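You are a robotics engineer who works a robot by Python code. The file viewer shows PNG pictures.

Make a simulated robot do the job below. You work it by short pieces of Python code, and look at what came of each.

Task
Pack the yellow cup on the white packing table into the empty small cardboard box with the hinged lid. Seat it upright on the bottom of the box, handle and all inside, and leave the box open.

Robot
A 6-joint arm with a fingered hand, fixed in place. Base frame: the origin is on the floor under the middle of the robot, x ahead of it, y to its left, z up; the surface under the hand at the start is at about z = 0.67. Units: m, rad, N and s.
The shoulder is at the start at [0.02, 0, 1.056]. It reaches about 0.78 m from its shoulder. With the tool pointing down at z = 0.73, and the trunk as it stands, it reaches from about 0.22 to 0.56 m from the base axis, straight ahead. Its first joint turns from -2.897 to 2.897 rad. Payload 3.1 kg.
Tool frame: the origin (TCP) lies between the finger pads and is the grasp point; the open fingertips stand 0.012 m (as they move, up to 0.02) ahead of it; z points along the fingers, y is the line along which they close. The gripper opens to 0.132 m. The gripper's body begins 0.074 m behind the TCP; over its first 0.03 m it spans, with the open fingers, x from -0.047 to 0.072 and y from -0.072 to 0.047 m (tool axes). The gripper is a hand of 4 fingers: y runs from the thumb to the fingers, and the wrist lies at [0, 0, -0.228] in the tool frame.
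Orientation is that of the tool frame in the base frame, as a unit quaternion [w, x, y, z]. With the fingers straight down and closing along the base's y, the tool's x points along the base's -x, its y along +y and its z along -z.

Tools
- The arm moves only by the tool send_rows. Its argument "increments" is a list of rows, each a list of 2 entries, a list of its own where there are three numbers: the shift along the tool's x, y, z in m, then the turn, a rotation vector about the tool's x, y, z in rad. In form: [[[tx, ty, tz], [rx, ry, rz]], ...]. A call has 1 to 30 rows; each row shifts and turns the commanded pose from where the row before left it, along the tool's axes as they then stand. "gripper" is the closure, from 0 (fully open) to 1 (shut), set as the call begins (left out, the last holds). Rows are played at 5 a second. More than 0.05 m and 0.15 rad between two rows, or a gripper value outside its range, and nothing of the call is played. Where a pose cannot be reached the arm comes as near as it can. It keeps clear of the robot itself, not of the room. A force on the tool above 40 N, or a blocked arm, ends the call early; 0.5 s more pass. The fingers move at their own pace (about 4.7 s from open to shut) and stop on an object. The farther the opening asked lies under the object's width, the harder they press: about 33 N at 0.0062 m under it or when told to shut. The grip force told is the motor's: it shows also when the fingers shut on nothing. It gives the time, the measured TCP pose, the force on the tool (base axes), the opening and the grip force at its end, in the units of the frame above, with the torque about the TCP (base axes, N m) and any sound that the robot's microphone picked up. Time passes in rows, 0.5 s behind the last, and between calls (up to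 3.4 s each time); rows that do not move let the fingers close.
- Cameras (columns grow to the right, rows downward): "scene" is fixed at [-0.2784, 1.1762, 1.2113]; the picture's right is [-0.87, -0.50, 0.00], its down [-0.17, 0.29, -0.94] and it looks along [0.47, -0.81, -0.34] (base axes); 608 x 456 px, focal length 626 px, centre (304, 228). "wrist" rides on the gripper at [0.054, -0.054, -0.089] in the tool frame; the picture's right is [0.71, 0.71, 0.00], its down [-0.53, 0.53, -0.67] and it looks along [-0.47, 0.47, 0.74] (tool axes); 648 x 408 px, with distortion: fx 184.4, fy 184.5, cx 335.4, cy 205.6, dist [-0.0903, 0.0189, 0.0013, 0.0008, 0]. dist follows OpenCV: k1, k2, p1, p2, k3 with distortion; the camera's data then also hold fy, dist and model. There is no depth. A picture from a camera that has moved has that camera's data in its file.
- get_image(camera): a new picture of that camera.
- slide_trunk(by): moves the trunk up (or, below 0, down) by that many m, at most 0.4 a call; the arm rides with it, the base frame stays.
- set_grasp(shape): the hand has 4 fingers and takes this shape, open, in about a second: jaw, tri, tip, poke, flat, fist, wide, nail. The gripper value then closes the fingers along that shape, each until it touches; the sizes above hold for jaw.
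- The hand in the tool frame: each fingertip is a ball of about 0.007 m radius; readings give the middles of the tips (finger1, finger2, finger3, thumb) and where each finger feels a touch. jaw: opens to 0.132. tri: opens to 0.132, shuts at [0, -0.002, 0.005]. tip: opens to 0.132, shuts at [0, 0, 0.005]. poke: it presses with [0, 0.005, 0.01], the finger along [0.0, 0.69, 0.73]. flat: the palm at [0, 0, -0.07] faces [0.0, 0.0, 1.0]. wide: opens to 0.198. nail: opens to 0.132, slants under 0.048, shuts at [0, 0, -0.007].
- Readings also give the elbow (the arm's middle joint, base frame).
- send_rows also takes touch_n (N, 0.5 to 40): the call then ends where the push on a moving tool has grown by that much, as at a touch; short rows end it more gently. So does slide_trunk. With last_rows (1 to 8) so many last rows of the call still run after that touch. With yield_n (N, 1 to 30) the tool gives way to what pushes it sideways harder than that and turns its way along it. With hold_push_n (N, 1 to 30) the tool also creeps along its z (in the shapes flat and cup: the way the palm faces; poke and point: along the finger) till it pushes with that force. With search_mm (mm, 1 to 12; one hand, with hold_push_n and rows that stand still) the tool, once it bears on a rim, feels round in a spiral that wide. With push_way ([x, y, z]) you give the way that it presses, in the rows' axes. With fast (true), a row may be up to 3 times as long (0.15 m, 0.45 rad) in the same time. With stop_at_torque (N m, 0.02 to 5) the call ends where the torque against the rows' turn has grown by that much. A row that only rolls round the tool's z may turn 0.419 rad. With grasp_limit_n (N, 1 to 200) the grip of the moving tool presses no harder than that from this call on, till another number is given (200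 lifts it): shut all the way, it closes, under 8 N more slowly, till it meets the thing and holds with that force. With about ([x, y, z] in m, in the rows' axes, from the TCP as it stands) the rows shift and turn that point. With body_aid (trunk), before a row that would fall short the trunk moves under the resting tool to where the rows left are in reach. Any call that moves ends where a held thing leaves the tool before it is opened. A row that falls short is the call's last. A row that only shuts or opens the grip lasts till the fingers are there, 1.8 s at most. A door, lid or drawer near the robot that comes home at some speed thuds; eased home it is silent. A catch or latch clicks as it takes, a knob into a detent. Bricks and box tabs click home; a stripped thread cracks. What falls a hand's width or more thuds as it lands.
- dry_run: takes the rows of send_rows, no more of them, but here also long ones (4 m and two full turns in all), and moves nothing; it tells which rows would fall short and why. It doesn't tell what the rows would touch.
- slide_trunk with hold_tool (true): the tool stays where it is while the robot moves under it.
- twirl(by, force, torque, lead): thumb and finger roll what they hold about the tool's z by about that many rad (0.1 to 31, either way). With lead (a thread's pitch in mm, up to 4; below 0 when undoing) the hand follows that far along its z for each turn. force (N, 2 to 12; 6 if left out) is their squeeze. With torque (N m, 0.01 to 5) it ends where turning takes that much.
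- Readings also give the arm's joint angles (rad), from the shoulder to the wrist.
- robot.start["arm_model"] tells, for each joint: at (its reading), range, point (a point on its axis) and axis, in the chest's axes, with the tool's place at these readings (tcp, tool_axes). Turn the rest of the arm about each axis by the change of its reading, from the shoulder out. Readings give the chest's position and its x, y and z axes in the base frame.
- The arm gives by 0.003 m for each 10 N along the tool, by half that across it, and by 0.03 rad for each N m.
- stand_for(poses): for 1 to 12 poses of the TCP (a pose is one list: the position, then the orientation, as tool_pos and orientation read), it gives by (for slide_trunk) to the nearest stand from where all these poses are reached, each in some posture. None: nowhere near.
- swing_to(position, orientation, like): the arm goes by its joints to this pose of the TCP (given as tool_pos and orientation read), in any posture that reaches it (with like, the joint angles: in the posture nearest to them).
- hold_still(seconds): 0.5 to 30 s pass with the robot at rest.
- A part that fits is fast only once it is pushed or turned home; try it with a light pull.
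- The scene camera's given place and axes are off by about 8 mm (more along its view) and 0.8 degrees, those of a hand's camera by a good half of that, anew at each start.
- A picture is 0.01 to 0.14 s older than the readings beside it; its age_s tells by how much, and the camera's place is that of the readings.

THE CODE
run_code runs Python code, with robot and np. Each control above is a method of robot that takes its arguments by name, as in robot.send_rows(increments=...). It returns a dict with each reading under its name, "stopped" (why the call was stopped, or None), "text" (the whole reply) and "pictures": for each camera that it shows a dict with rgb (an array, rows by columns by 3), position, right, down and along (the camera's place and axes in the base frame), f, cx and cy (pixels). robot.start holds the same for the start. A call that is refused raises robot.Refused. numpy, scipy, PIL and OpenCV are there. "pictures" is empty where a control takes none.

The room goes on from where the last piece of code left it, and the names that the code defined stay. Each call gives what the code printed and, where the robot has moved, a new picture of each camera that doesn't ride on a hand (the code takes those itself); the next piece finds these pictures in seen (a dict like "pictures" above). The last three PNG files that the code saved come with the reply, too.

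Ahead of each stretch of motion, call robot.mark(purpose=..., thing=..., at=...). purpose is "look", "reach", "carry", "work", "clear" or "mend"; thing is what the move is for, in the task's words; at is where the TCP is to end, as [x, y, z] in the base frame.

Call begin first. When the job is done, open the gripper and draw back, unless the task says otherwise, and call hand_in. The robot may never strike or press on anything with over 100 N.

Request:
begin()

```text
The code runs in /workdir/runs/start0.
time_s: 0.0
tool_pos: [0.3354, 0.2542, 0.9051]
orientation: [-0.001, 0.001, 1.0, -0.001]
ft_force: [-0.1, 0.8, 0.5]
moment: [-0.02, -0.02, 0.0]
finger_gap: 0.1319
finger_force: 0.0
shape: jaw
fingertips: [[0.0726, -0.0006, 0.0052], [0.0004, 0.072, 0.0053], [-0.0722, -0.0007, 0.0048], [0.0002, -0.0732, 0.0048]]
joint angles: [-0.677, 0.538, 0.0, 1.695, 0.0, 0.909, -0.894]
elbow: [0.1528, 0.1069, 1.2773]
trunk travel left (down, up): [-0.18, 0.206]
chest position: [0.0, 0.002, 1.0552]
chest axes: [[1.0, 0.0, -0.0009], [0.0, 1.0, -0.0014], [0.0009, 0.0014, 1.0]]
at 0 s; pictures: scene
```

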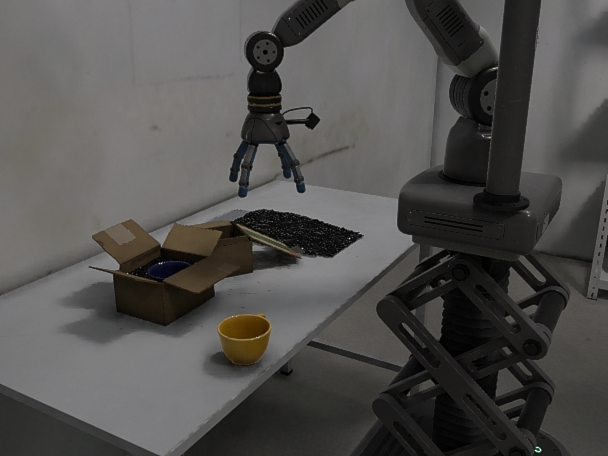

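```python
from PIL import Image
import cv2
print(robot.start.keys())
print(robot.start['text'])
print(robot.start['arm_model'])
s=robot.get_image(camera='scene'); w=robot.get_image(camera='wrist')
S=s['pictures']['scene']; W=w['pictures']['wrist']
print({k:v for k,v in S.items() if k!='rgb'}); print({k:v for k,v in W.items() if k!='rgb'})
Image.fromarray(S['rgb']).crop((60,170,380,400)).resize((1280,920),Image.LANCZOS).save('s.png')
Image.fromarray(W['rgb']).resize((1296,816),Image.LANCZOS).save('w.png')
```

```text
dict_keys(['stopped', 'text', 'time_s', 'tool_pos', 'orientation', 'ft_force', 'moment', 'finger_gap', 'finger_force', 'shape', 'fingertips', 'joint angles', 'elbow', 'trunk travel left (down, up)', 'chest position', 'chest axes', 'pictures', 'arm_model'])
time_s: 0.0
tool_pos: [0.3354, 0.2542, 0.9051]
orientation: [-0.001, 0.001, 1.0, -0.001]
ft_force: [-0.1, 0.8, 0.5]
moment: [-0.02, -0.02, 0.0]
finger_gap: 0.1319
finger_force: 0.0
shape: jaw
fingertips: [[0.0726, -0.0006, 0.0052], [0.0004, 0.072, 0.0053], [-0.0722, -0.0007, 0.0048], [0.0002, -0.0732, 0.0048]]
joint angles: [-0.677, 0.538, 0.0, 1.695, 0.0, 0.909, -0.894]
elbow: [0.1528, 0.1069, 1.2773]
trunk travel left (down, up): [-0.18, 0.206]
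chest position: [0.0, 0.002, 1.0552]
chest axes: [[1.0, 0.0, -0.0009], [0.0, 1.0, -0.0014], [0.0009, 0.0014, 1.0]]
{'at': [-0.67684, 0.53809, 0.0, 1.69419, 0.00035, 0.90914, -0.89413], 'range': [[-2.86234, 2.86234], [-1.46608, 2.05949], [0.0, 0.0], [0.03491, 2.56563], [-2.86234, 2.86234], [-2.00713, 2.00713], [-3.00197, 3.00197]], 'point': [[0.0191, -0.0013, -0.1504], [0.019, -0.0015, 0.0007], [0.0519, 0.0248, 0.0716], [0.151, 0.1044, 0.2197], [0.2203, 0.1601, 0.1932], [0.3335, 0.2512, 0.0805], [0.3336, 0.2513, 0.0105]], 'axis': [[0.0009, 0.0014, -1.0], [-0.6264, 0.7795, 0.0005], [0.0, 0.0, 0.0], [-0.6264, 0.7795, 0.0005], [0.6157, 0.4952, -0.6129], [-0.6262, 0.7796, 0.0008], [0.001, 0.0018, -1.0]], 'slides': [False, False, False, False, False, False, False], 'tcp': [0.3337, 0.2516, -0.1474], 'tool_axes': [[-1.0, -0.0001, -0.001], [-0.0001, 1.0, 0.0018], [0.001, 0.0018, -1.0]]}
{'position': array([-0.2784,  1.1762,  1.2113]), 'right': array([-0.8665, -0.4992,  0.    ]), 'down': array([-0.1696,  0.2944, -0.9405]), 'along': array([ 0.4695, -0.8149, -0.3398]), 'f': 626.4, 'cx': 304.0, 'cy': 228.0, 'age_s': 0.042}
{'position': array([0.2826, 0.2012, 0.9947]), 'right': array([-7.074e-01,  7.068e-01, -1.000e-04]), 'down': array([0.5263, 0.5269, 0.6674]), 'along': array([ 0.4717,  0.472 , -0.7447]), 'f': 184.4, 'cx': 335.4, 'cy': 205.6, 'fy': 184.5, 'dist': array([-0.0903,  0.0189,  0.0013,  0.0008,  0.    ]), 'model': 'radial', 'age_s': 0.021}
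at 0 s; pictures: s.png, w.png
```

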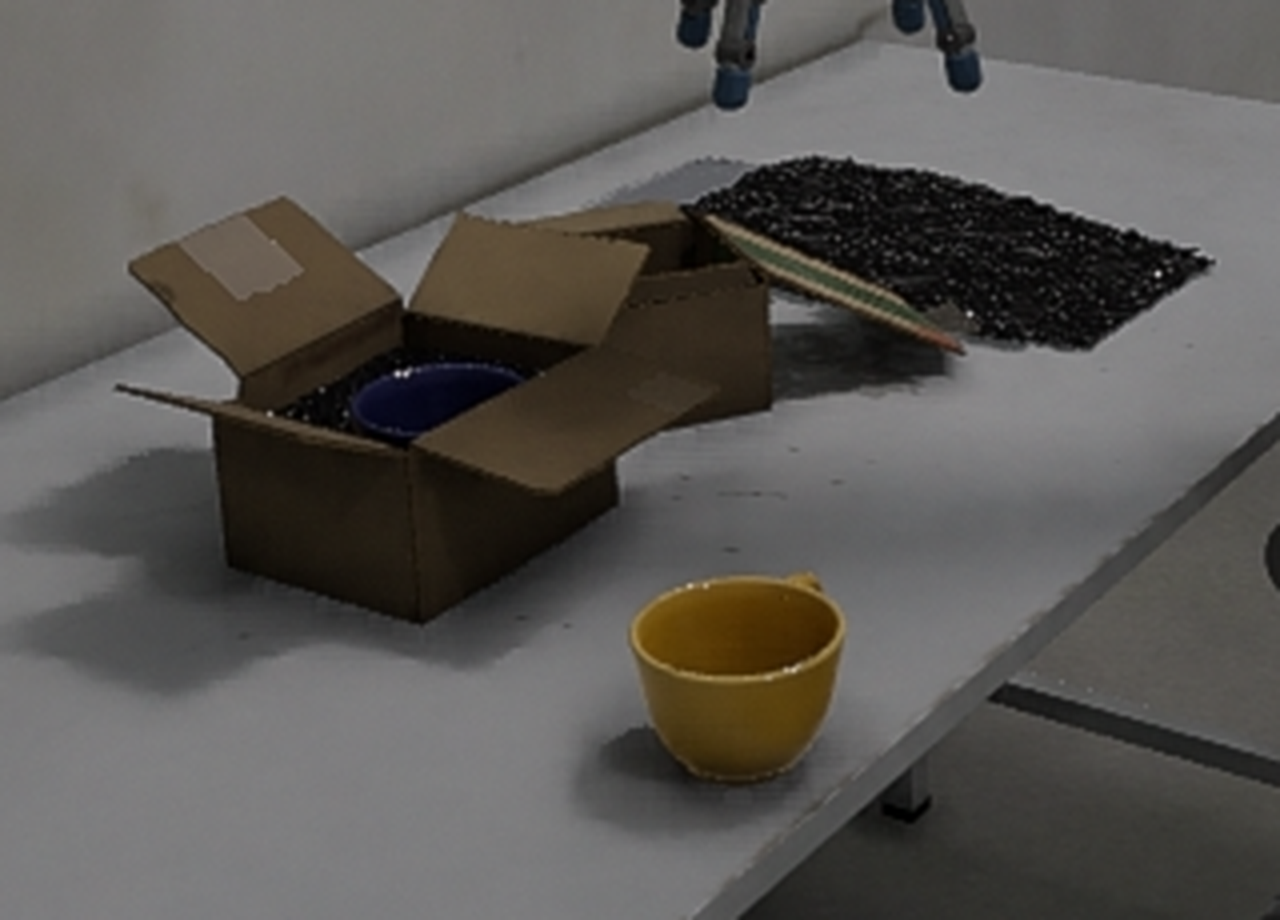

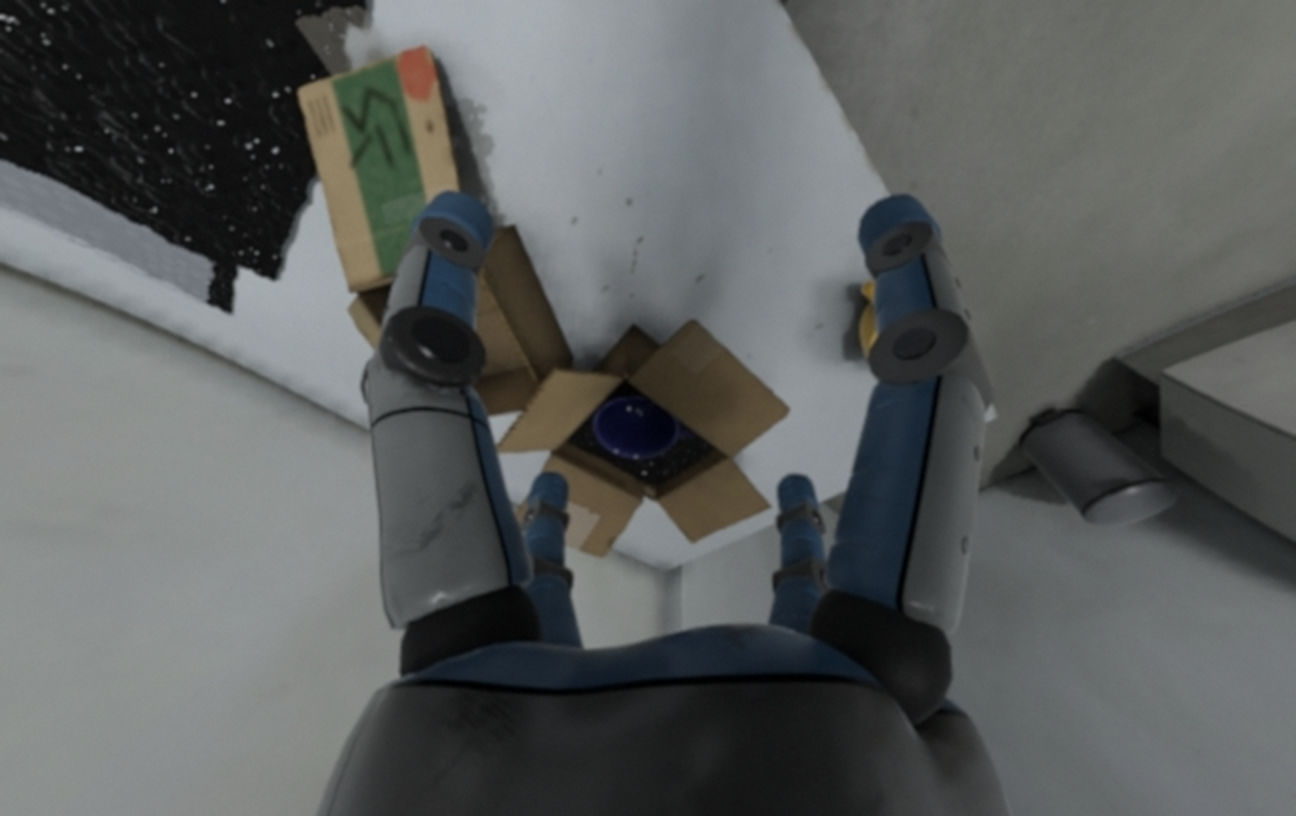

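```python
from scipy.spatial.transform import Rotation as Rot
def ray(C,u,v):
    if 'dist' in C:
        K=np.array([[C['f'],0,C['cx']],[0,C['fy'],C['cy']],[0,0,1]])
        p=cv2.undistortPointsIter(np.array([[[u,v]]],float),K,np.array(C['dist']),None,None,(cv2.TERM_CRITERIA_COUNT|cv2.TERM_CRITERIA_EPS,200,1e-10))[0,0]
        x,y=p
    else:
        x=(u-C['cx'])/C['f']; y=(v-C['cy'])/C['f']
    d=x*C['right']+y*C['down']+C['along']
    return np.array(C['position']),d/np.linalg.norm(d)
def onz(C,u,v,z):
    o,d=ray(C,u,v); return o+d*(z-o[2])/d[2]
def proj(C,P):
    P=np.atleast_2d(P)-C['position']
    x=P@C['right']/(P@C['along']); y=P@C['down']/(P@C['along'])
    if 'dist' in C:
        k1,k2,p1,p2,k3=C['dist']; r2=x*x+y*y; g=1+k1*r2+k2*r2**2+k3*r2**3
        xd=x*g+2*p1*x*y+p2*(r2+2*x*x); yd=y*g+p1*(r2+2*y*y)+2*p2*x*y
        return np.c_[C['f']*xd+C['cx'],C['fy']*yd+C['cy']]
    return np.c_[C['f']*x+C['cx'],C['f']*y+C['cy']]
def tri(*obs):
    A=np.zeros((3,3));b=np.zeros(3)
    for C,u,v in obs:
        o,d=ray(C,u,v);M=np.eye(3)-np.outer(d,d);A+=M;b+=M@o
    P=np.linalg.solve(A,b)
    return P,[np.round(proj(C,P)[0]-[u,v],1) for C,u,v in obs]
def crop(C,box,sc,name,gain=1.0,gamma=1.0,pts=None,grid=10):
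    im=(np.clip((C['rgb']/255.*gain),0,1)**gamma*255).astype(np.uint8)
    x0,y0,x1,y1=box
    im=np.array(Image.fromarray(im).crop(box).resize(((x1-x0)*sc,(y1-y0)*sc),Image.BICUBIC))
    if grid:
        for x in range((x0//grid+1)*grid,x1,grid):
            X=int((x-x0+.5)*sc); cv2.line(im,(X,0),(X,8),(255,255,0),1); cv2.putText(im,str(x),(X-12,20),0,0.38,(255,255,0),1)
        for y in range((y0//grid+1)*grid,y1,grid):
            Y=int((y-y0+.5)*sc); cv2.line(im,(0,Y),(8,Y),(255,255,0),1); cv2.putText(im,str(y),(10,Y+4),0,0.38,(255,255,0),1)
    if pts is not None:
        for u,v in pts:
            cv2.circle(im,(int(round((u-x0+.5)*sc)),int(round((v-y0+.5)*sc))),1,(255,0,0),-1)
    Image.fromarray(im).save(name)
def avg(cam,n=8):
    ps=[robot.get_image(camera=cam)['pictures'][cam] for i in range(n)]
    C=dict(ps[0]); C['rgb']=np.mean([p['rgb'].astype(float) for p in ps],0); return C
S0=avg('scene'); W0=avg('wrist',4)
crop(S0,(200,295,290,380),12,'a.png',1.6)
crop(S0,(170,205,315,295),9,'b.png',2.0,0.7)
crop(W0,(130,10,330,230),5,'c.png',1.3,0.8)
print(robot.get_image(camera='scene')['text'])
```

```text
taken
at 0 s; pictures: a.png, b.png, c.png
```

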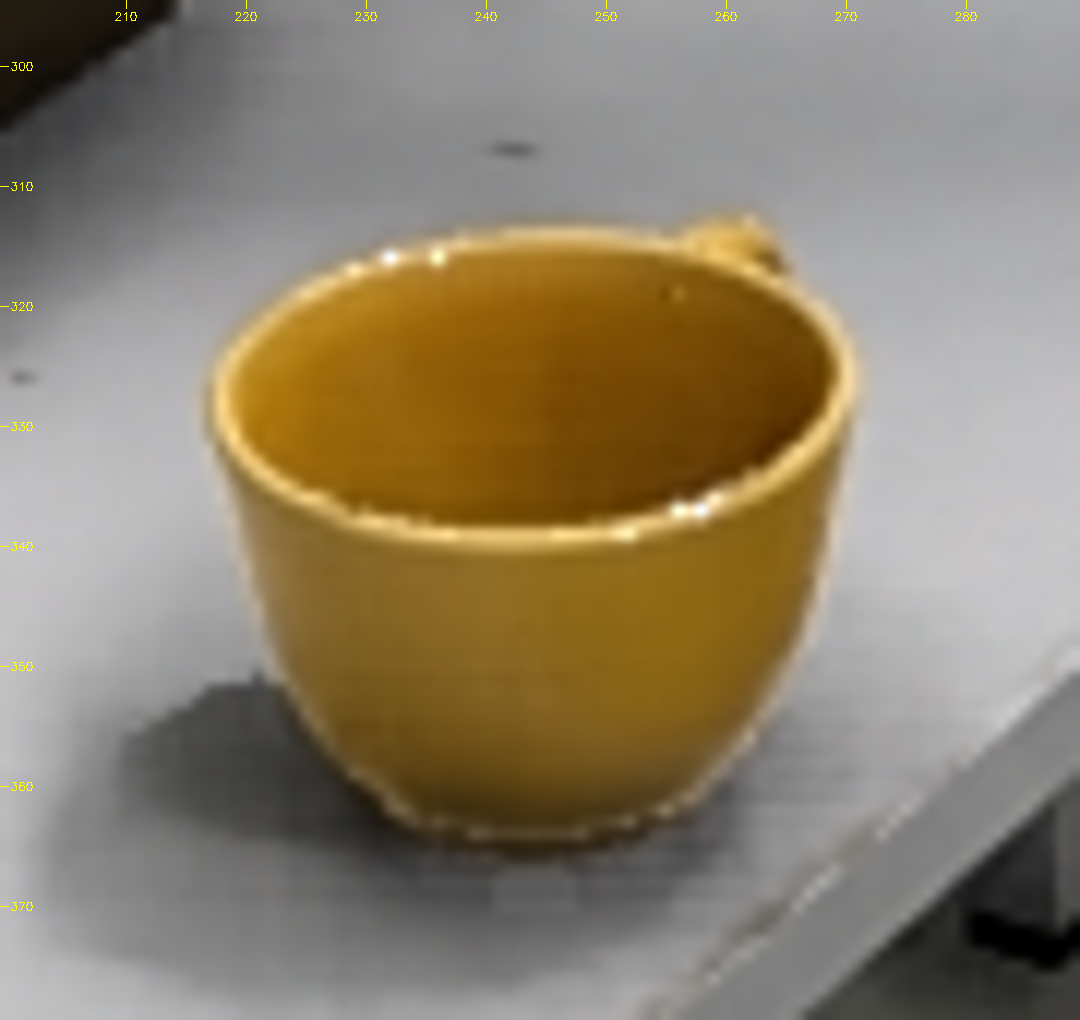

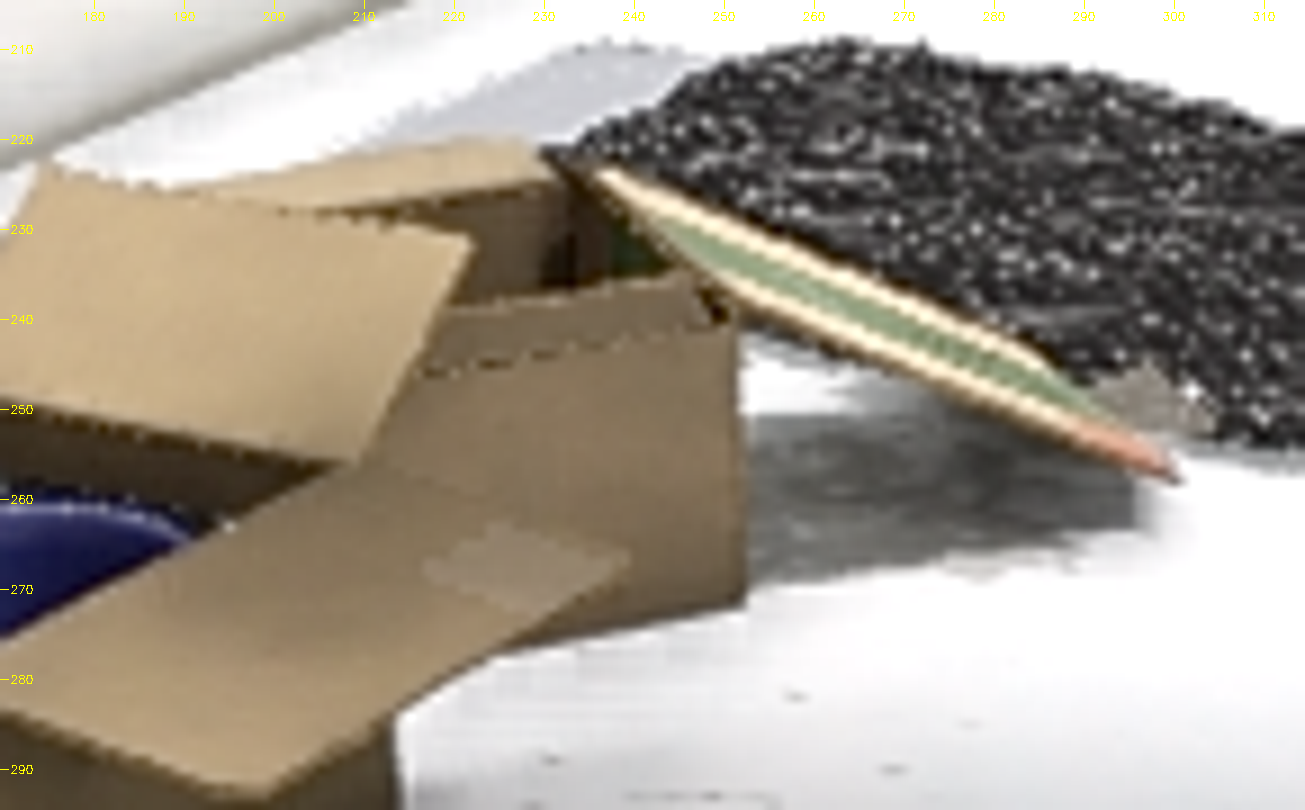

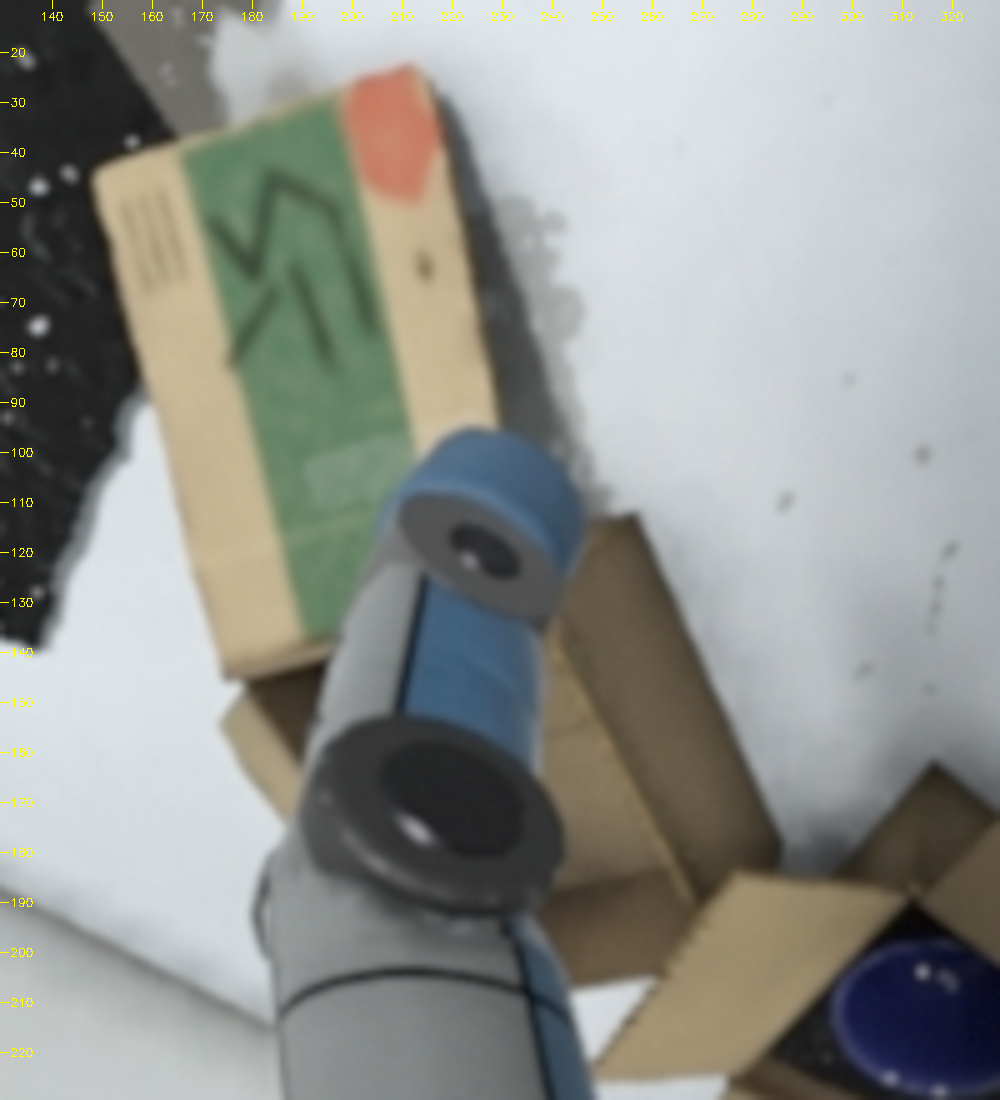

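```python
np.set_printoptions(precision=4,suppress=True)
pairs={'boxbot':((252.3,272),(257,112)),'lidred':((301,258),(212.5,22.3)),'lid2':((284,243),(148,44)),'hingefar':((236,223),(174.5,145.5)),
's1':((258,282),(287,110)),'s2':((269,290),(314,100.5)),'s3':((231,289),(302,144)),'s4':((277.5,285),(299.5,85.5)),'s5':((242,307),(350,139)),'s6':((201.5,326),(409,163)),
'bigflap':((222,231),(277,184)),'bigflap2':((174,223),(249,225)),'bigbot':((214.5,296),(316.5,162))}
for k,(a,b) in pairs.items():
    print(k,tri((S0,*a),(W0,*b)), onz(S0,*a,0.67), onz(W0,*b,0.67))
for z in (0.72,0.73,0.74):
    print(z,[onz(S0,*p,z) for p in [(217.2,328),(271,325.5),(245,313.5),(243,340.3),(262,313)]])
print(onz(S0,244,366,0.67))
crop(W0,(380,90,500,220),8,'a.png',1.3,0.8)
crop(S0,(215,90,335,205),8,'b.png',2,0.8,pts=proj(S0,np.array(robot.start['tool_pos'])+np.array(robot.start['fingertips'])*[-1,1,-1]))
crop(W0,(230,130,410,300),6,'c.png',1.3,0.8,pts=proj(W0,np.array(robot.start['tool_pos'])+np.array(robot.start['fingertips'])*[-1,1,-1]))
```

```text
boxbot (array([0.4333, 0.1648, 0.6663]), [array([-0.4, -0.1]), array([ 0.1, -0.6])]) [0.4273 0.1719 0.67  ] [0.4325 0.1655 0.67  ]
lidred (array([0.3713, 0.0628, 0.6745]), [array([-0.2,  0. ]), array([-0.1, -0.5])]) [0.3764 0.0532 0.67  ] [0.373 0.061 0.67 ]
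lid2 (array([0.4535, 0.005 , 0.6754]), [array([-1. , -0.2]), array([-0.4, -2.2])]) [ 0.4583 -0.0069  0.67  ] [0.4587 0.0025 0.67  ]
hingefar (array([0.5187, 0.1045, 0.7465]), [array([-1.4, -1. ]), array([ 0.8, -2.6])]) [ 0.6418 -0.0668  0.67  ] [0.5983 0.0749 0.67  ]
s1 (array([0.3954, 0.2   , 0.6657]), [array([-0.6, -0.1]), array([ 0.2, -0.8])]) [0.3885 0.2079 0.67  ] [0.3951 0.2006 0.67  ]
s2 (array([0.3529, 0.2229, 0.6668]), [array([-0.4, -0.1]), array([ 0.1, -0.6])]) [0.3482 0.2285 0.67  ] [0.353  0.2231 0.67  ]
s3 (array([0.424 , 0.2557, 0.6662]), [array([-0.8, -0.3]), array([ 0.3, -1. ])]) [0.4167 0.2626 0.67  ] [0.4242 0.2559 0.67  ]
s4 (array([0.3524, 0.1923, 0.6655]), [array([-0.5, -0.1]), array([ 0.1, -0.8])]) [0.346  0.2002 0.67  ] [0.3524 0.1929 0.67  ]
s5 (array([0.3557, 0.312 , 0.6674]), [array([-0.3, -0.1]), array([ 0.1, -0.3])]) [0.352  0.3161 0.67  ] [0.3556 0.3115 0.67  ]
s6 (array([0.3233, 0.4357, 0.6853]), [array([13.2,  4.8]), array([-4.5, 11.6])]) [0.3716 0.4123 0.67  ] [0.3042 0.4299 0.67  ]
bigflap (array([0.4445, 0.2478, 0.7843]), [array([-0.2, -0.1]), array([ 0.1, -0.3])]) [0.6368 0.     0.67  ] [0.5333 0.2734 0.67  ]
bigflap2 (array([0.5552, 0.261 , 0.7844]), [array([0.3, 0.5]), array([-0.3,  0.6])]) [0.7816 0.0137 0.67  ] [0.7007 0.2928 0.67  ]
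bigbot (array([0.4324, 0.2993, 0.6673]), [array([-1. , -0.5]), array([ 0.3, -1.1])]) [0.4258 0.3045 0.67  ] [0.4333 0.2995 0.67  ]
0.72 [array([0.2857, 0.4755, 0.72  ]), array([0.2155, 0.4256, 0.72  ]), array([0.2756, 0.4126, 0.72  ]), array([0.2275, 0.4867, 0.72  ]), array([0.252 , 0.3968, 0.72  ])]
0.73 [array([0.2742, 0.4898, 0.73  ]), array([0.2054, 0.4409, 0.73  ]), array([0.2644, 0.4281, 0.73  ]), array([0.2172, 0.5007, 0.73  ]), array([0.2412, 0.4127, 0.73  ])]
0.74 [array([0.2627, 0.5041, 0.74  ]), array([0.1954, 0.4562, 0.74  ]), array([0.2531, 0.4436, 0.74  ]), array([0.2069, 0.5148, 0.74  ]), array([0.2304, 0.4286, 0.74  ])]
[0.2314 0.4813 0.67  ]
at 0 s; pictures: a.png, b.png, c.png
```

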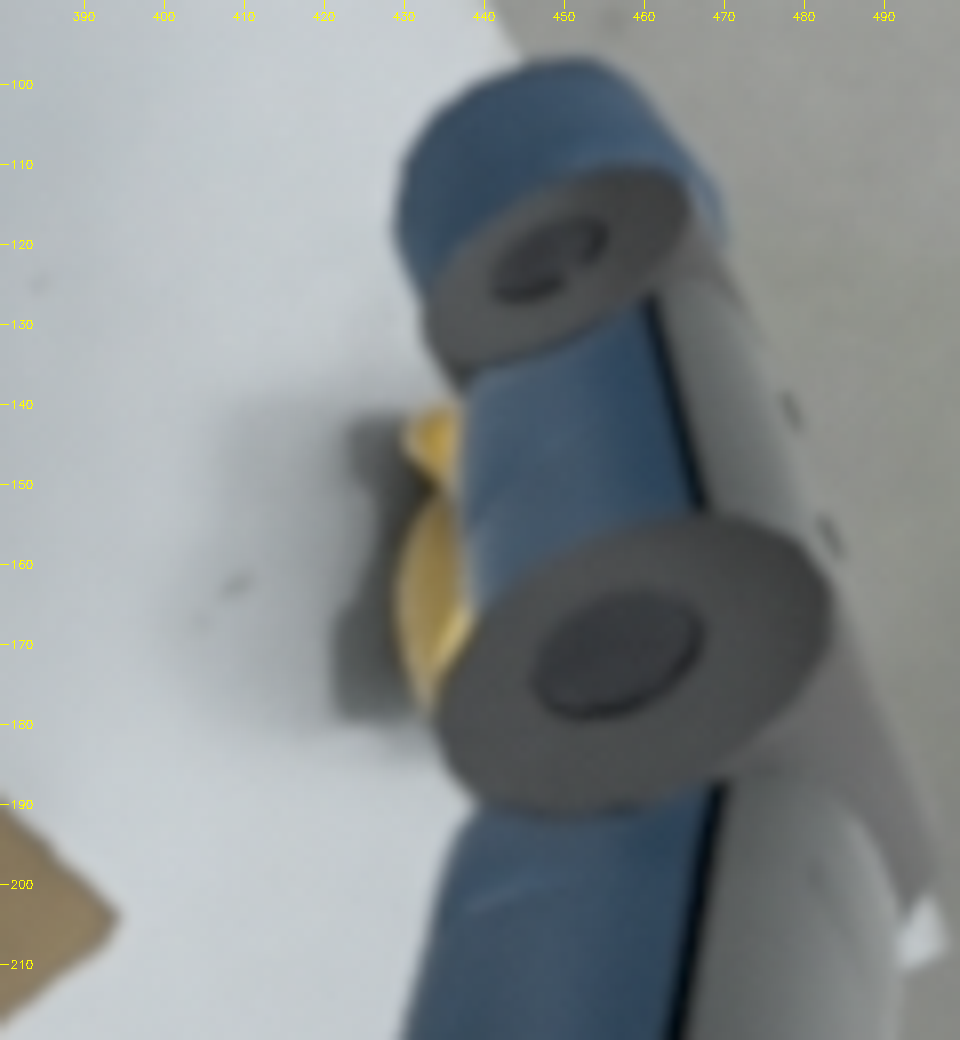

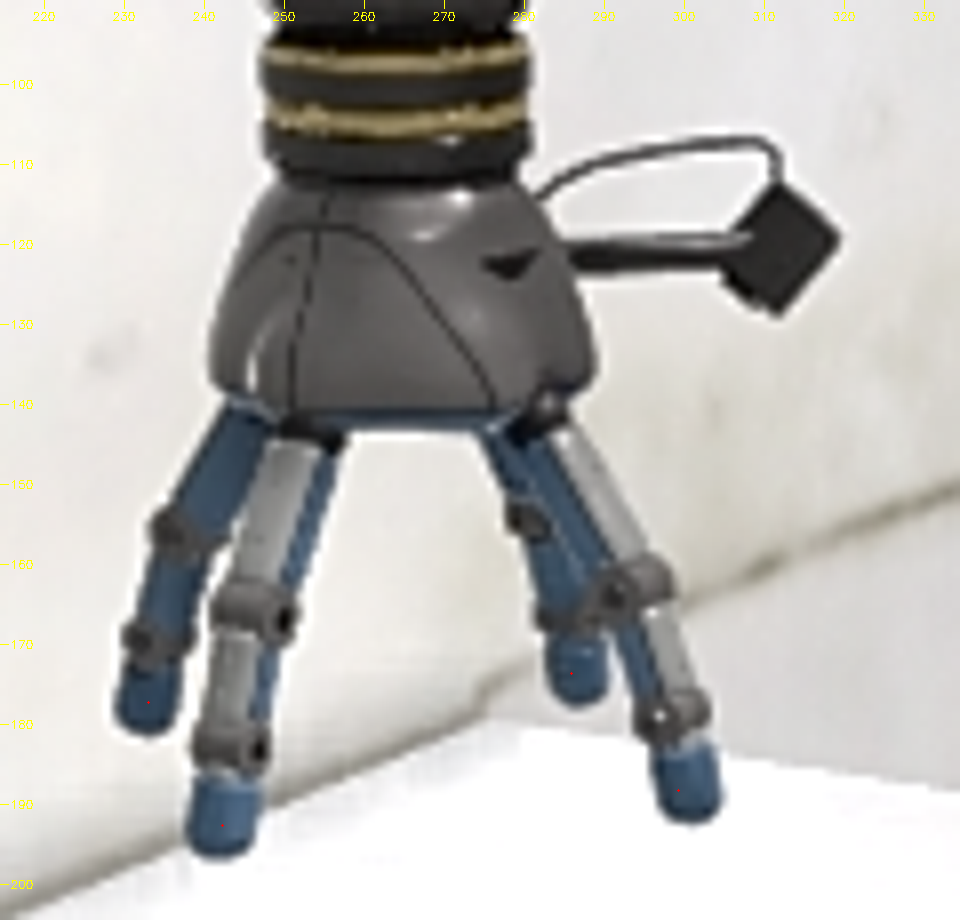

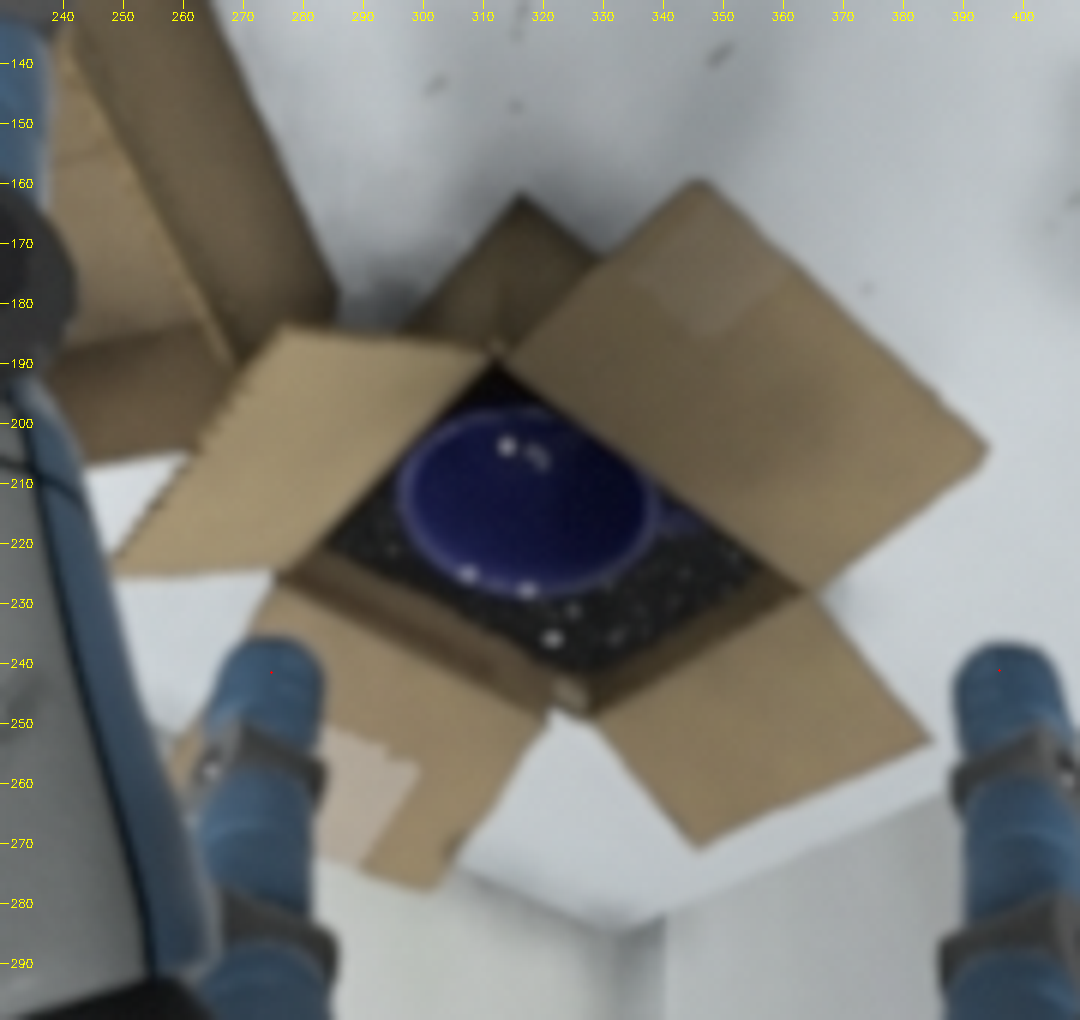

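```python
crop(W0,(160,95,300,230),8,'a.png',1.6,0.8)
print(onz(W0,257,112,0.667),onz(W0,286,179.5,0.667))
for z in (0.735,0.74,0.745):
    print(z,'hinge near',onz(S0,251.5,240,z),'far',onz(S0,233,224.5,z),onz(W0,179,146,z),'front top',onz(W0,244,207,z),onz(W0,261,205,z))
print('floor front',onz(W0,241,187,0.669),onz(W0,262,183.5,0.669))
print(tri((S0,227,220),(W0,173.5,154)))
print(tri((S0,233,224.5),(W0,179,146)))
for z in (0.75,0.76,0.77):
    print(z,'near flap top',onz(S0,246,234.5,z),onz(S0,220,238.5,z),onz(W0,241,138,z),onz(W0,268,189,z))
crop(S0,(205,210,265,280),16,'b.png',2.5,0.7,grid=5)
```

```text
[0.4339 0.1652 0.667 ] [0.5119 0.2814 0.667 ]
0.735 hinge near [0.4389 0.1547 0.735 ] far [0.5312 0.0942 0.735 ] [0.5309 0.106  0.735 ] front top [0.5756 0.2424 0.735 ] [0.5467 0.2639 0.735 ]
0.74 hinge near [0.4314 0.1654 0.74  ] far [0.5227 0.1056 0.74  ] [0.5261 0.1079 0.74  ] front top [0.57   0.2416 0.74  ] [0.5417 0.2627 0.74  ]
0.745 hinge near [0.4238 0.1761 0.745 ] far [0.5142 0.1169 0.745 ] [0.5213 0.1097 0.745 ] front top [0.5643 0.2408 0.745 ] [0.5366 0.2615 0.745 ]
floor front [0.5982 0.2195 0.669 ] [0.5562 0.2491 0.669 ]
(array([0.5371, 0.1084, 0.7492]), [array([-0.1, -0. ]), array([ 0. , -0.2])])
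(array([0.522 , 0.1085, 0.742 ]), [array([-0.6, -0.4]), array([ 0.3, -1. ])])
0.75 near flap top [0.4447 0.1658 0.75  ] [0.4778 0.2122 0.75  ] [0.4412 0.1755 0.75  ] [0.4909 0.2504 0.75  ]
0.76 near flap top [0.4291 0.1877 0.76  ] [0.4614 0.2331 0.76  ] [0.4347 0.1766 0.76  ] [0.4824 0.2483 0.76  ]
0.77 near flap top [0.4134 0.2096 0.77  ] [0.445 0.254 0.77 ] [0.4282 0.1776 0.77  ] [0.4739 0.2463 0.77  ]
at 0 s; pictures: a.png, b.png
```

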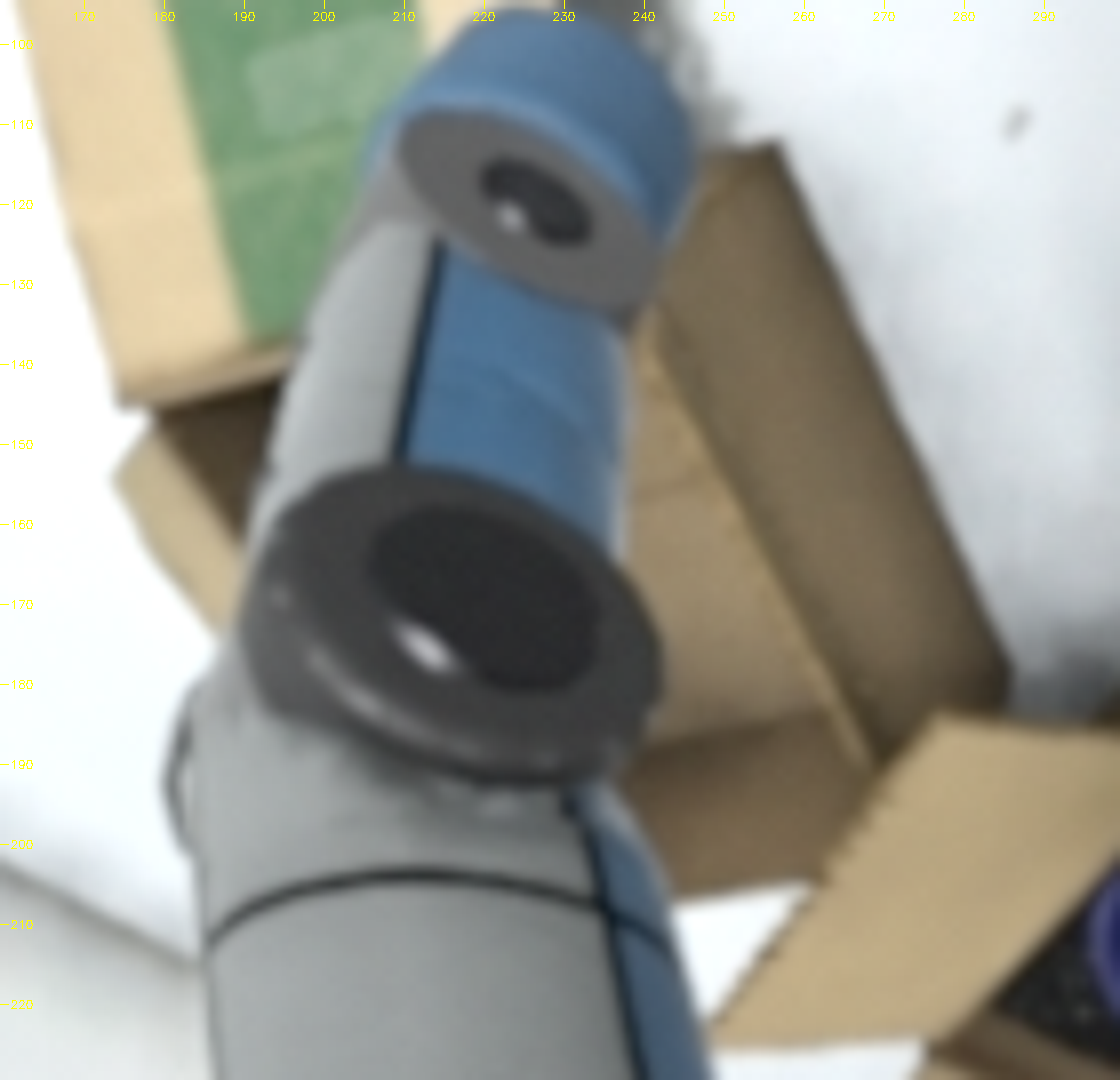

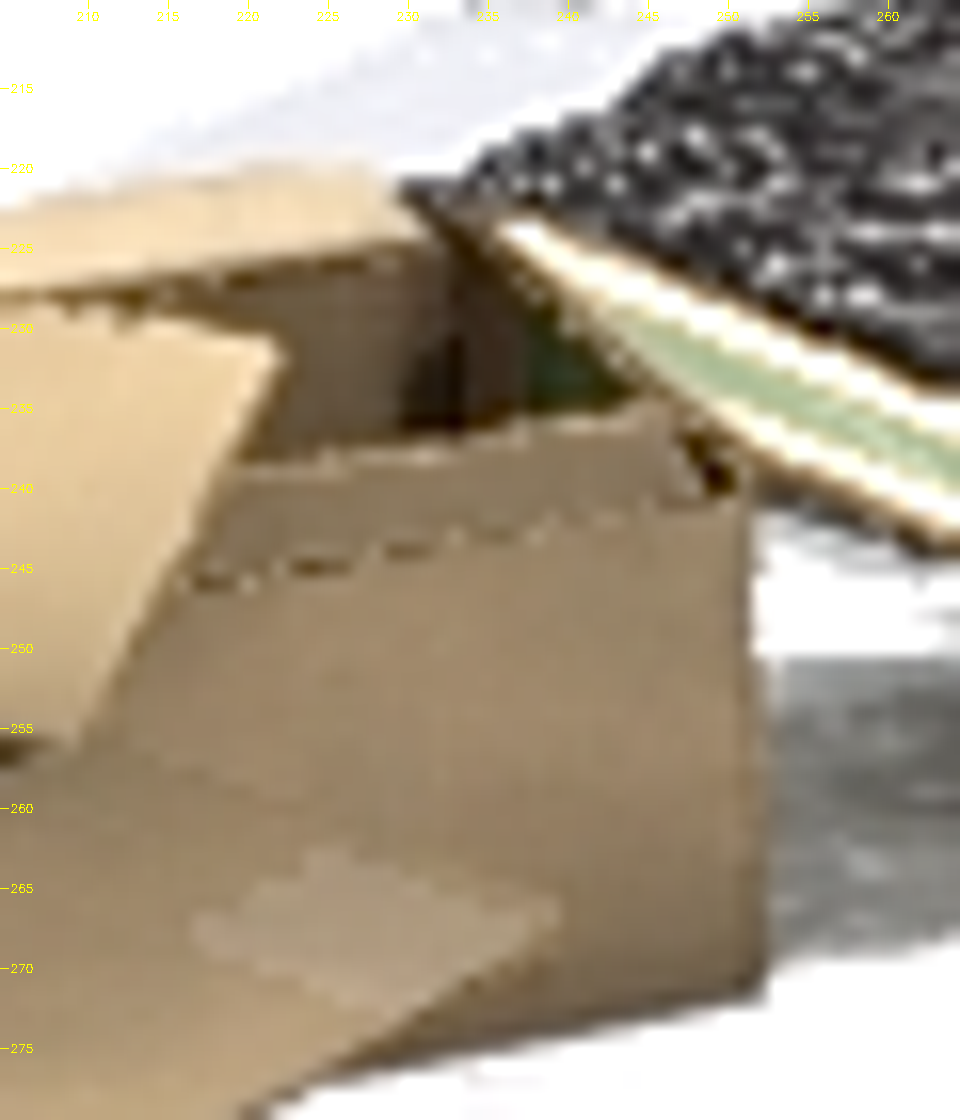

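```python
R0=np.diag([-1.,1,-1])
def Ryaw(deg): return Rot.from_euler('z',deg,degrees=True).as_matrix()@R0
def q2R(q): return Rot.from_quat([q[1],q[2],q[3],q[0]]).as_matrix()
def R2q(R): q=Rot.from_matrix(R).as_quat(); return [q[3],q[0],q[1],q[2]]
def yaw_of(R): M=R@R0.T; return np.degrees(np.arctan2(M[1,0],M[0,0]))
def rows_from(p,R,poses):
    rows=[]
    for p2,R2 in poses:
        rows.append([(R.T@(np.array(p2)-p)).tolist(),Rot.from_matrix(R.T@R2).as_rotvec().tolist()]); p=np.array(p2);R=R2
    return rows
def pose(r): return np.array(r['tool_pos']),q2R(r['orientation'])
last=robot.start
p,R=pose(last)
plan=[((0.246,0.458,0.79),Ryaw(-40)),((0.246,0.458,0.714),Ryaw(-40)),((0.246,0.458,0.87),Ryaw(-40)),((0.38,0.3,0.87),Ryaw(30)),((0.511,0.183,0.85),Ryaw(101)),((0.511,0.183,0.716),Ryaw(101))]
print(robot.dry_run(increments=rows_from(p,R,plan))['text'])
plan[-1]=((0.516,0.19,0.712),Ryaw(102))
print(robot.dry_run(increments=rows_from(p,R,plan))['text'])
print(tri((S0,240,266),(W0,346,159)),tri((S0,197,294),(W0,394.5,204)))
```

```text
every row is in reach
fingertips at the last pose, as now bent (base frame): [[0.525, 0.112, 0.713], [0.44, 0.169, 0.713], [0.497, 0.253, 0.713], [0.582, 0.197, 0.713]]
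every row is in reach
fingertips at the last pose, as now bent (base frame): [[0.531, 0.119, 0.709], [0.445, 0.175, 0.709], [0.5, 0.26, 0.709], [0.587, 0.205, 0.709]]
(array([0.3627, 0.3036, 0.7472]), [array([-0.2, -0. ]), array([ 0.1, -0.2])]) (array([0.3611, 0.4324, 0.7444]), [array([-0.5, -0.3]), array([ 0.2, -0.5])])
at 0 s; pictures: scene
```

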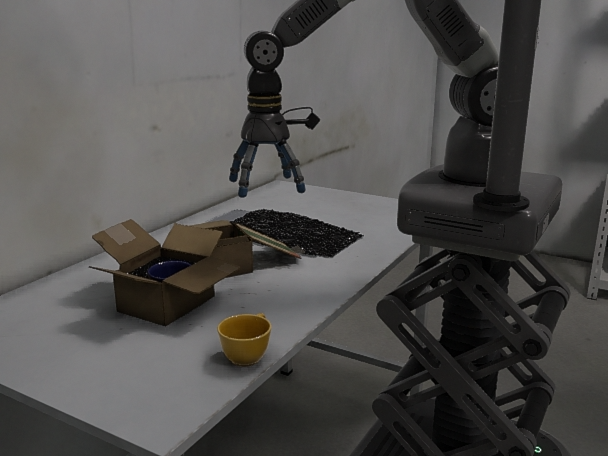

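```python
def ease(t): return t*t*(3-2*t)
def bez(P,t):
    P=[np.array(x,float) for x in P]
    while len(P)>1: P=[a*(1-t)+b*t for a,b in zip(P[:-1],P[1:])]
    return P[0]
def check(rows): 
    a=max(np.linalg.norm(r[0]) for r in rows); b=max(np.linalg.norm(r[1]) for r in rows); print('rows',len(rows),round(a,4),round(b,3)); assert a<0.05 and b<0.15
p,R=pose(last)
goal=np.array([0.246,0.458,0.79])
N=11
poses=[(bez([p,[0.25,0.45,0.87],goal],ease(i/N)),Ryaw(-40*ease(i/N))) for i in range(1,N+1)]
rows=rows_from(p,R,poses); check(rows)
robot.mark(purpose='reach',thing='yellow cup',at=[0.246,0.458,0.714])
last=robot.send_rows(increments=rows,gripper=0.1)
cmd=poses[-1]
print(last['text'])
W1=avg('wrist',4); S1=avg('scene',6)
crop(W1,(0,0,648,408),2,'a.png',1.2,0.9,grid=50)
crop(S1,(180,180,320,380),5,'b.png',1.8,0.8)
```

```text
rows 11 0.0402 0.095
time_s: 3.2
tool_pos: [0.245, 0.455, 0.7924]
orientation: [0.0, 0.341, 0.94, -0.001]
ft_force: [-0.5, 0.1, 1.1]
moment: [0.01, -0.01, 0.01]
finger_gap: 0.1181
finger_force: 0.1
shape: jaw
fingertips: [[0.0661, 0.0003, 0.0061], [-0.0002, 0.0655, 0.0051], [-0.0658, 0.0001, 0.0057], [0.0008, -0.0655, 0.0044]]
joint angles: [-1.112, 1.131, 0.0, 1.026, -0.002, 0.986, 0.239]
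elbow: [0.1371, 0.2369, 1.1432]
joints allow a turn about the tool's z of: [2.793, -3.142]
trunk travel left (down, up): [-0.18, 0.206]
chest position: [-0.0001, 0.0024, 1.0554]
chest axes: [[1.0, 0.0, -0.0008], [0.0, 1.0, -0.002], [0.0008, 0.002, 1.0]]
at 3 s; pictures: scene, a.png, b.png
```

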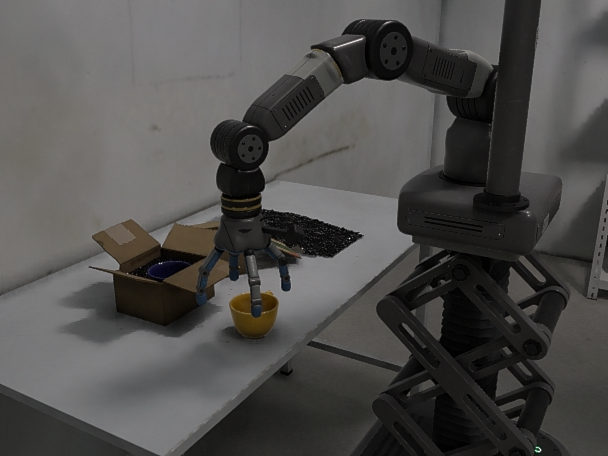

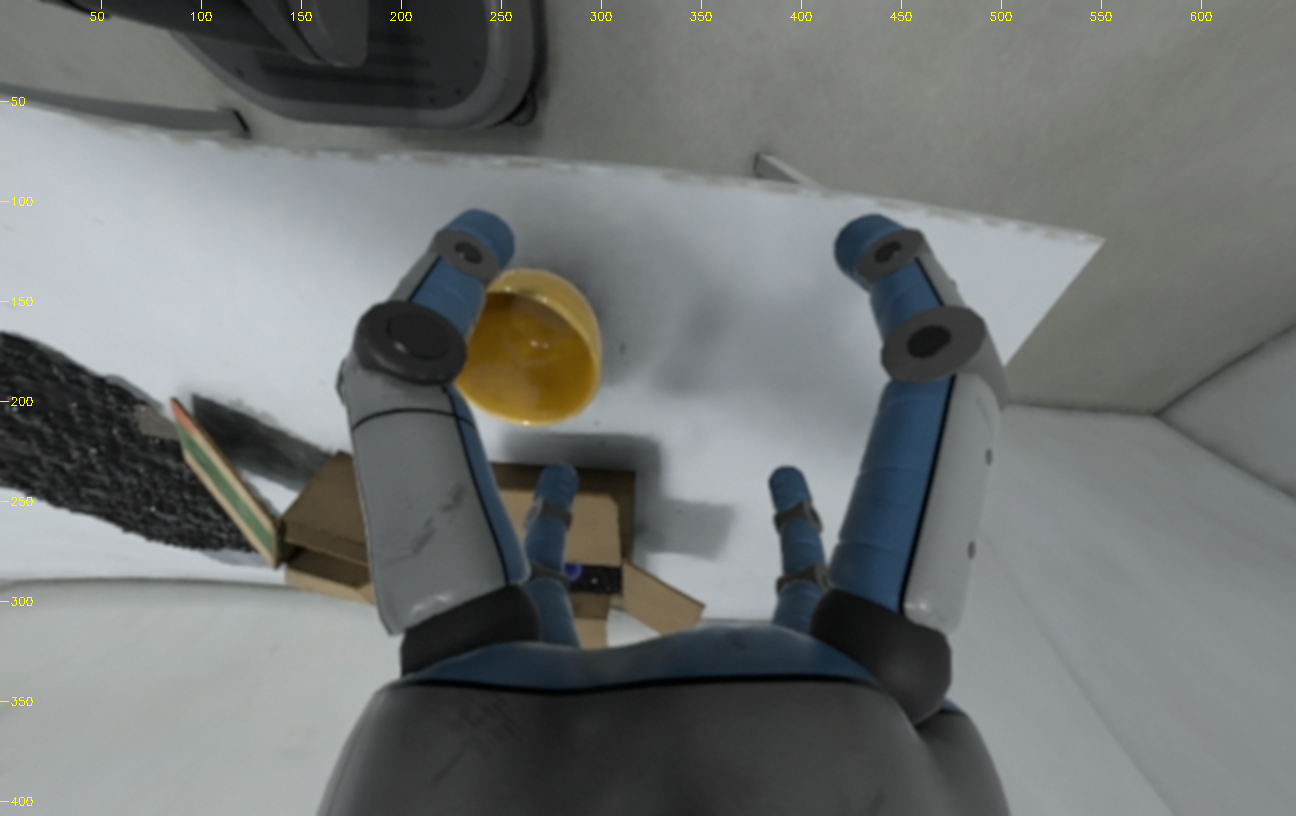

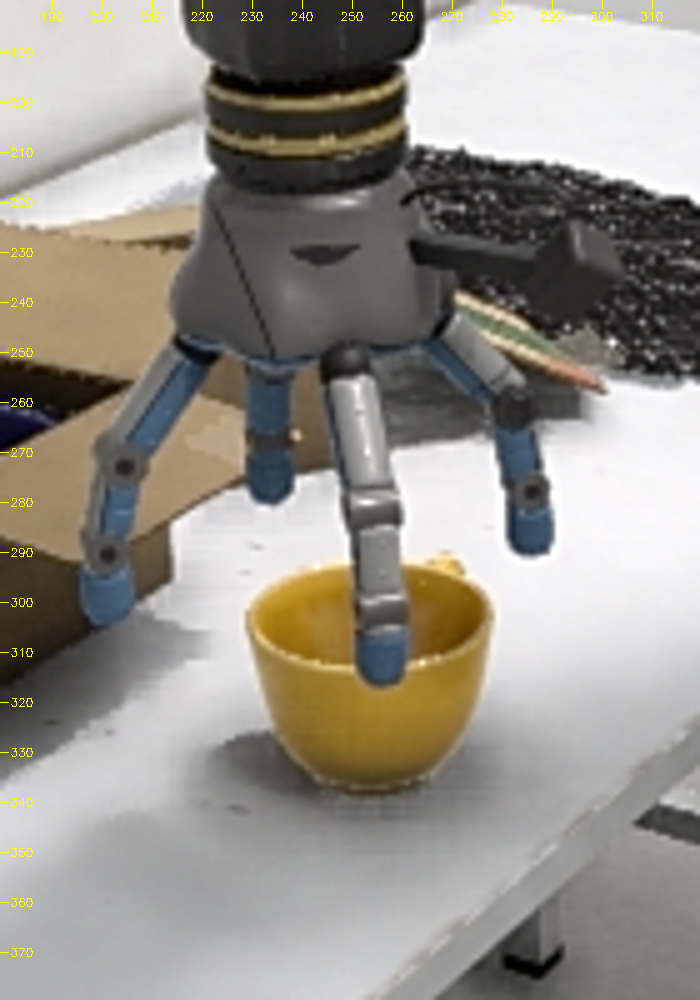

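```python
S1b=avg('scene',6); W1b=avg('wrist',4)
print(np.abs(S1b['rgb']-S1['rgb'])[285:345,220:285].mean(),np.abs(W1b['rgb']-W1['rgb'])[130:215,225:305].mean())
d=np.abs(S1b['rgb']-S0['rgb']).max(2)
Image.fromarray(np.clip(d*5,0,255).astype(np.uint8)).resize((1216,912)).save('c.png')
crop(W1,(200,115,320,230),9,'a.png',1.3,0.9)
crop(S1,(215,275,295,350),13,'b.png',1.8,0.9)
```

```text
0.35457264957264956 3.201985294117647
at 3 s; pictures: c.png, a.png, b.png
```

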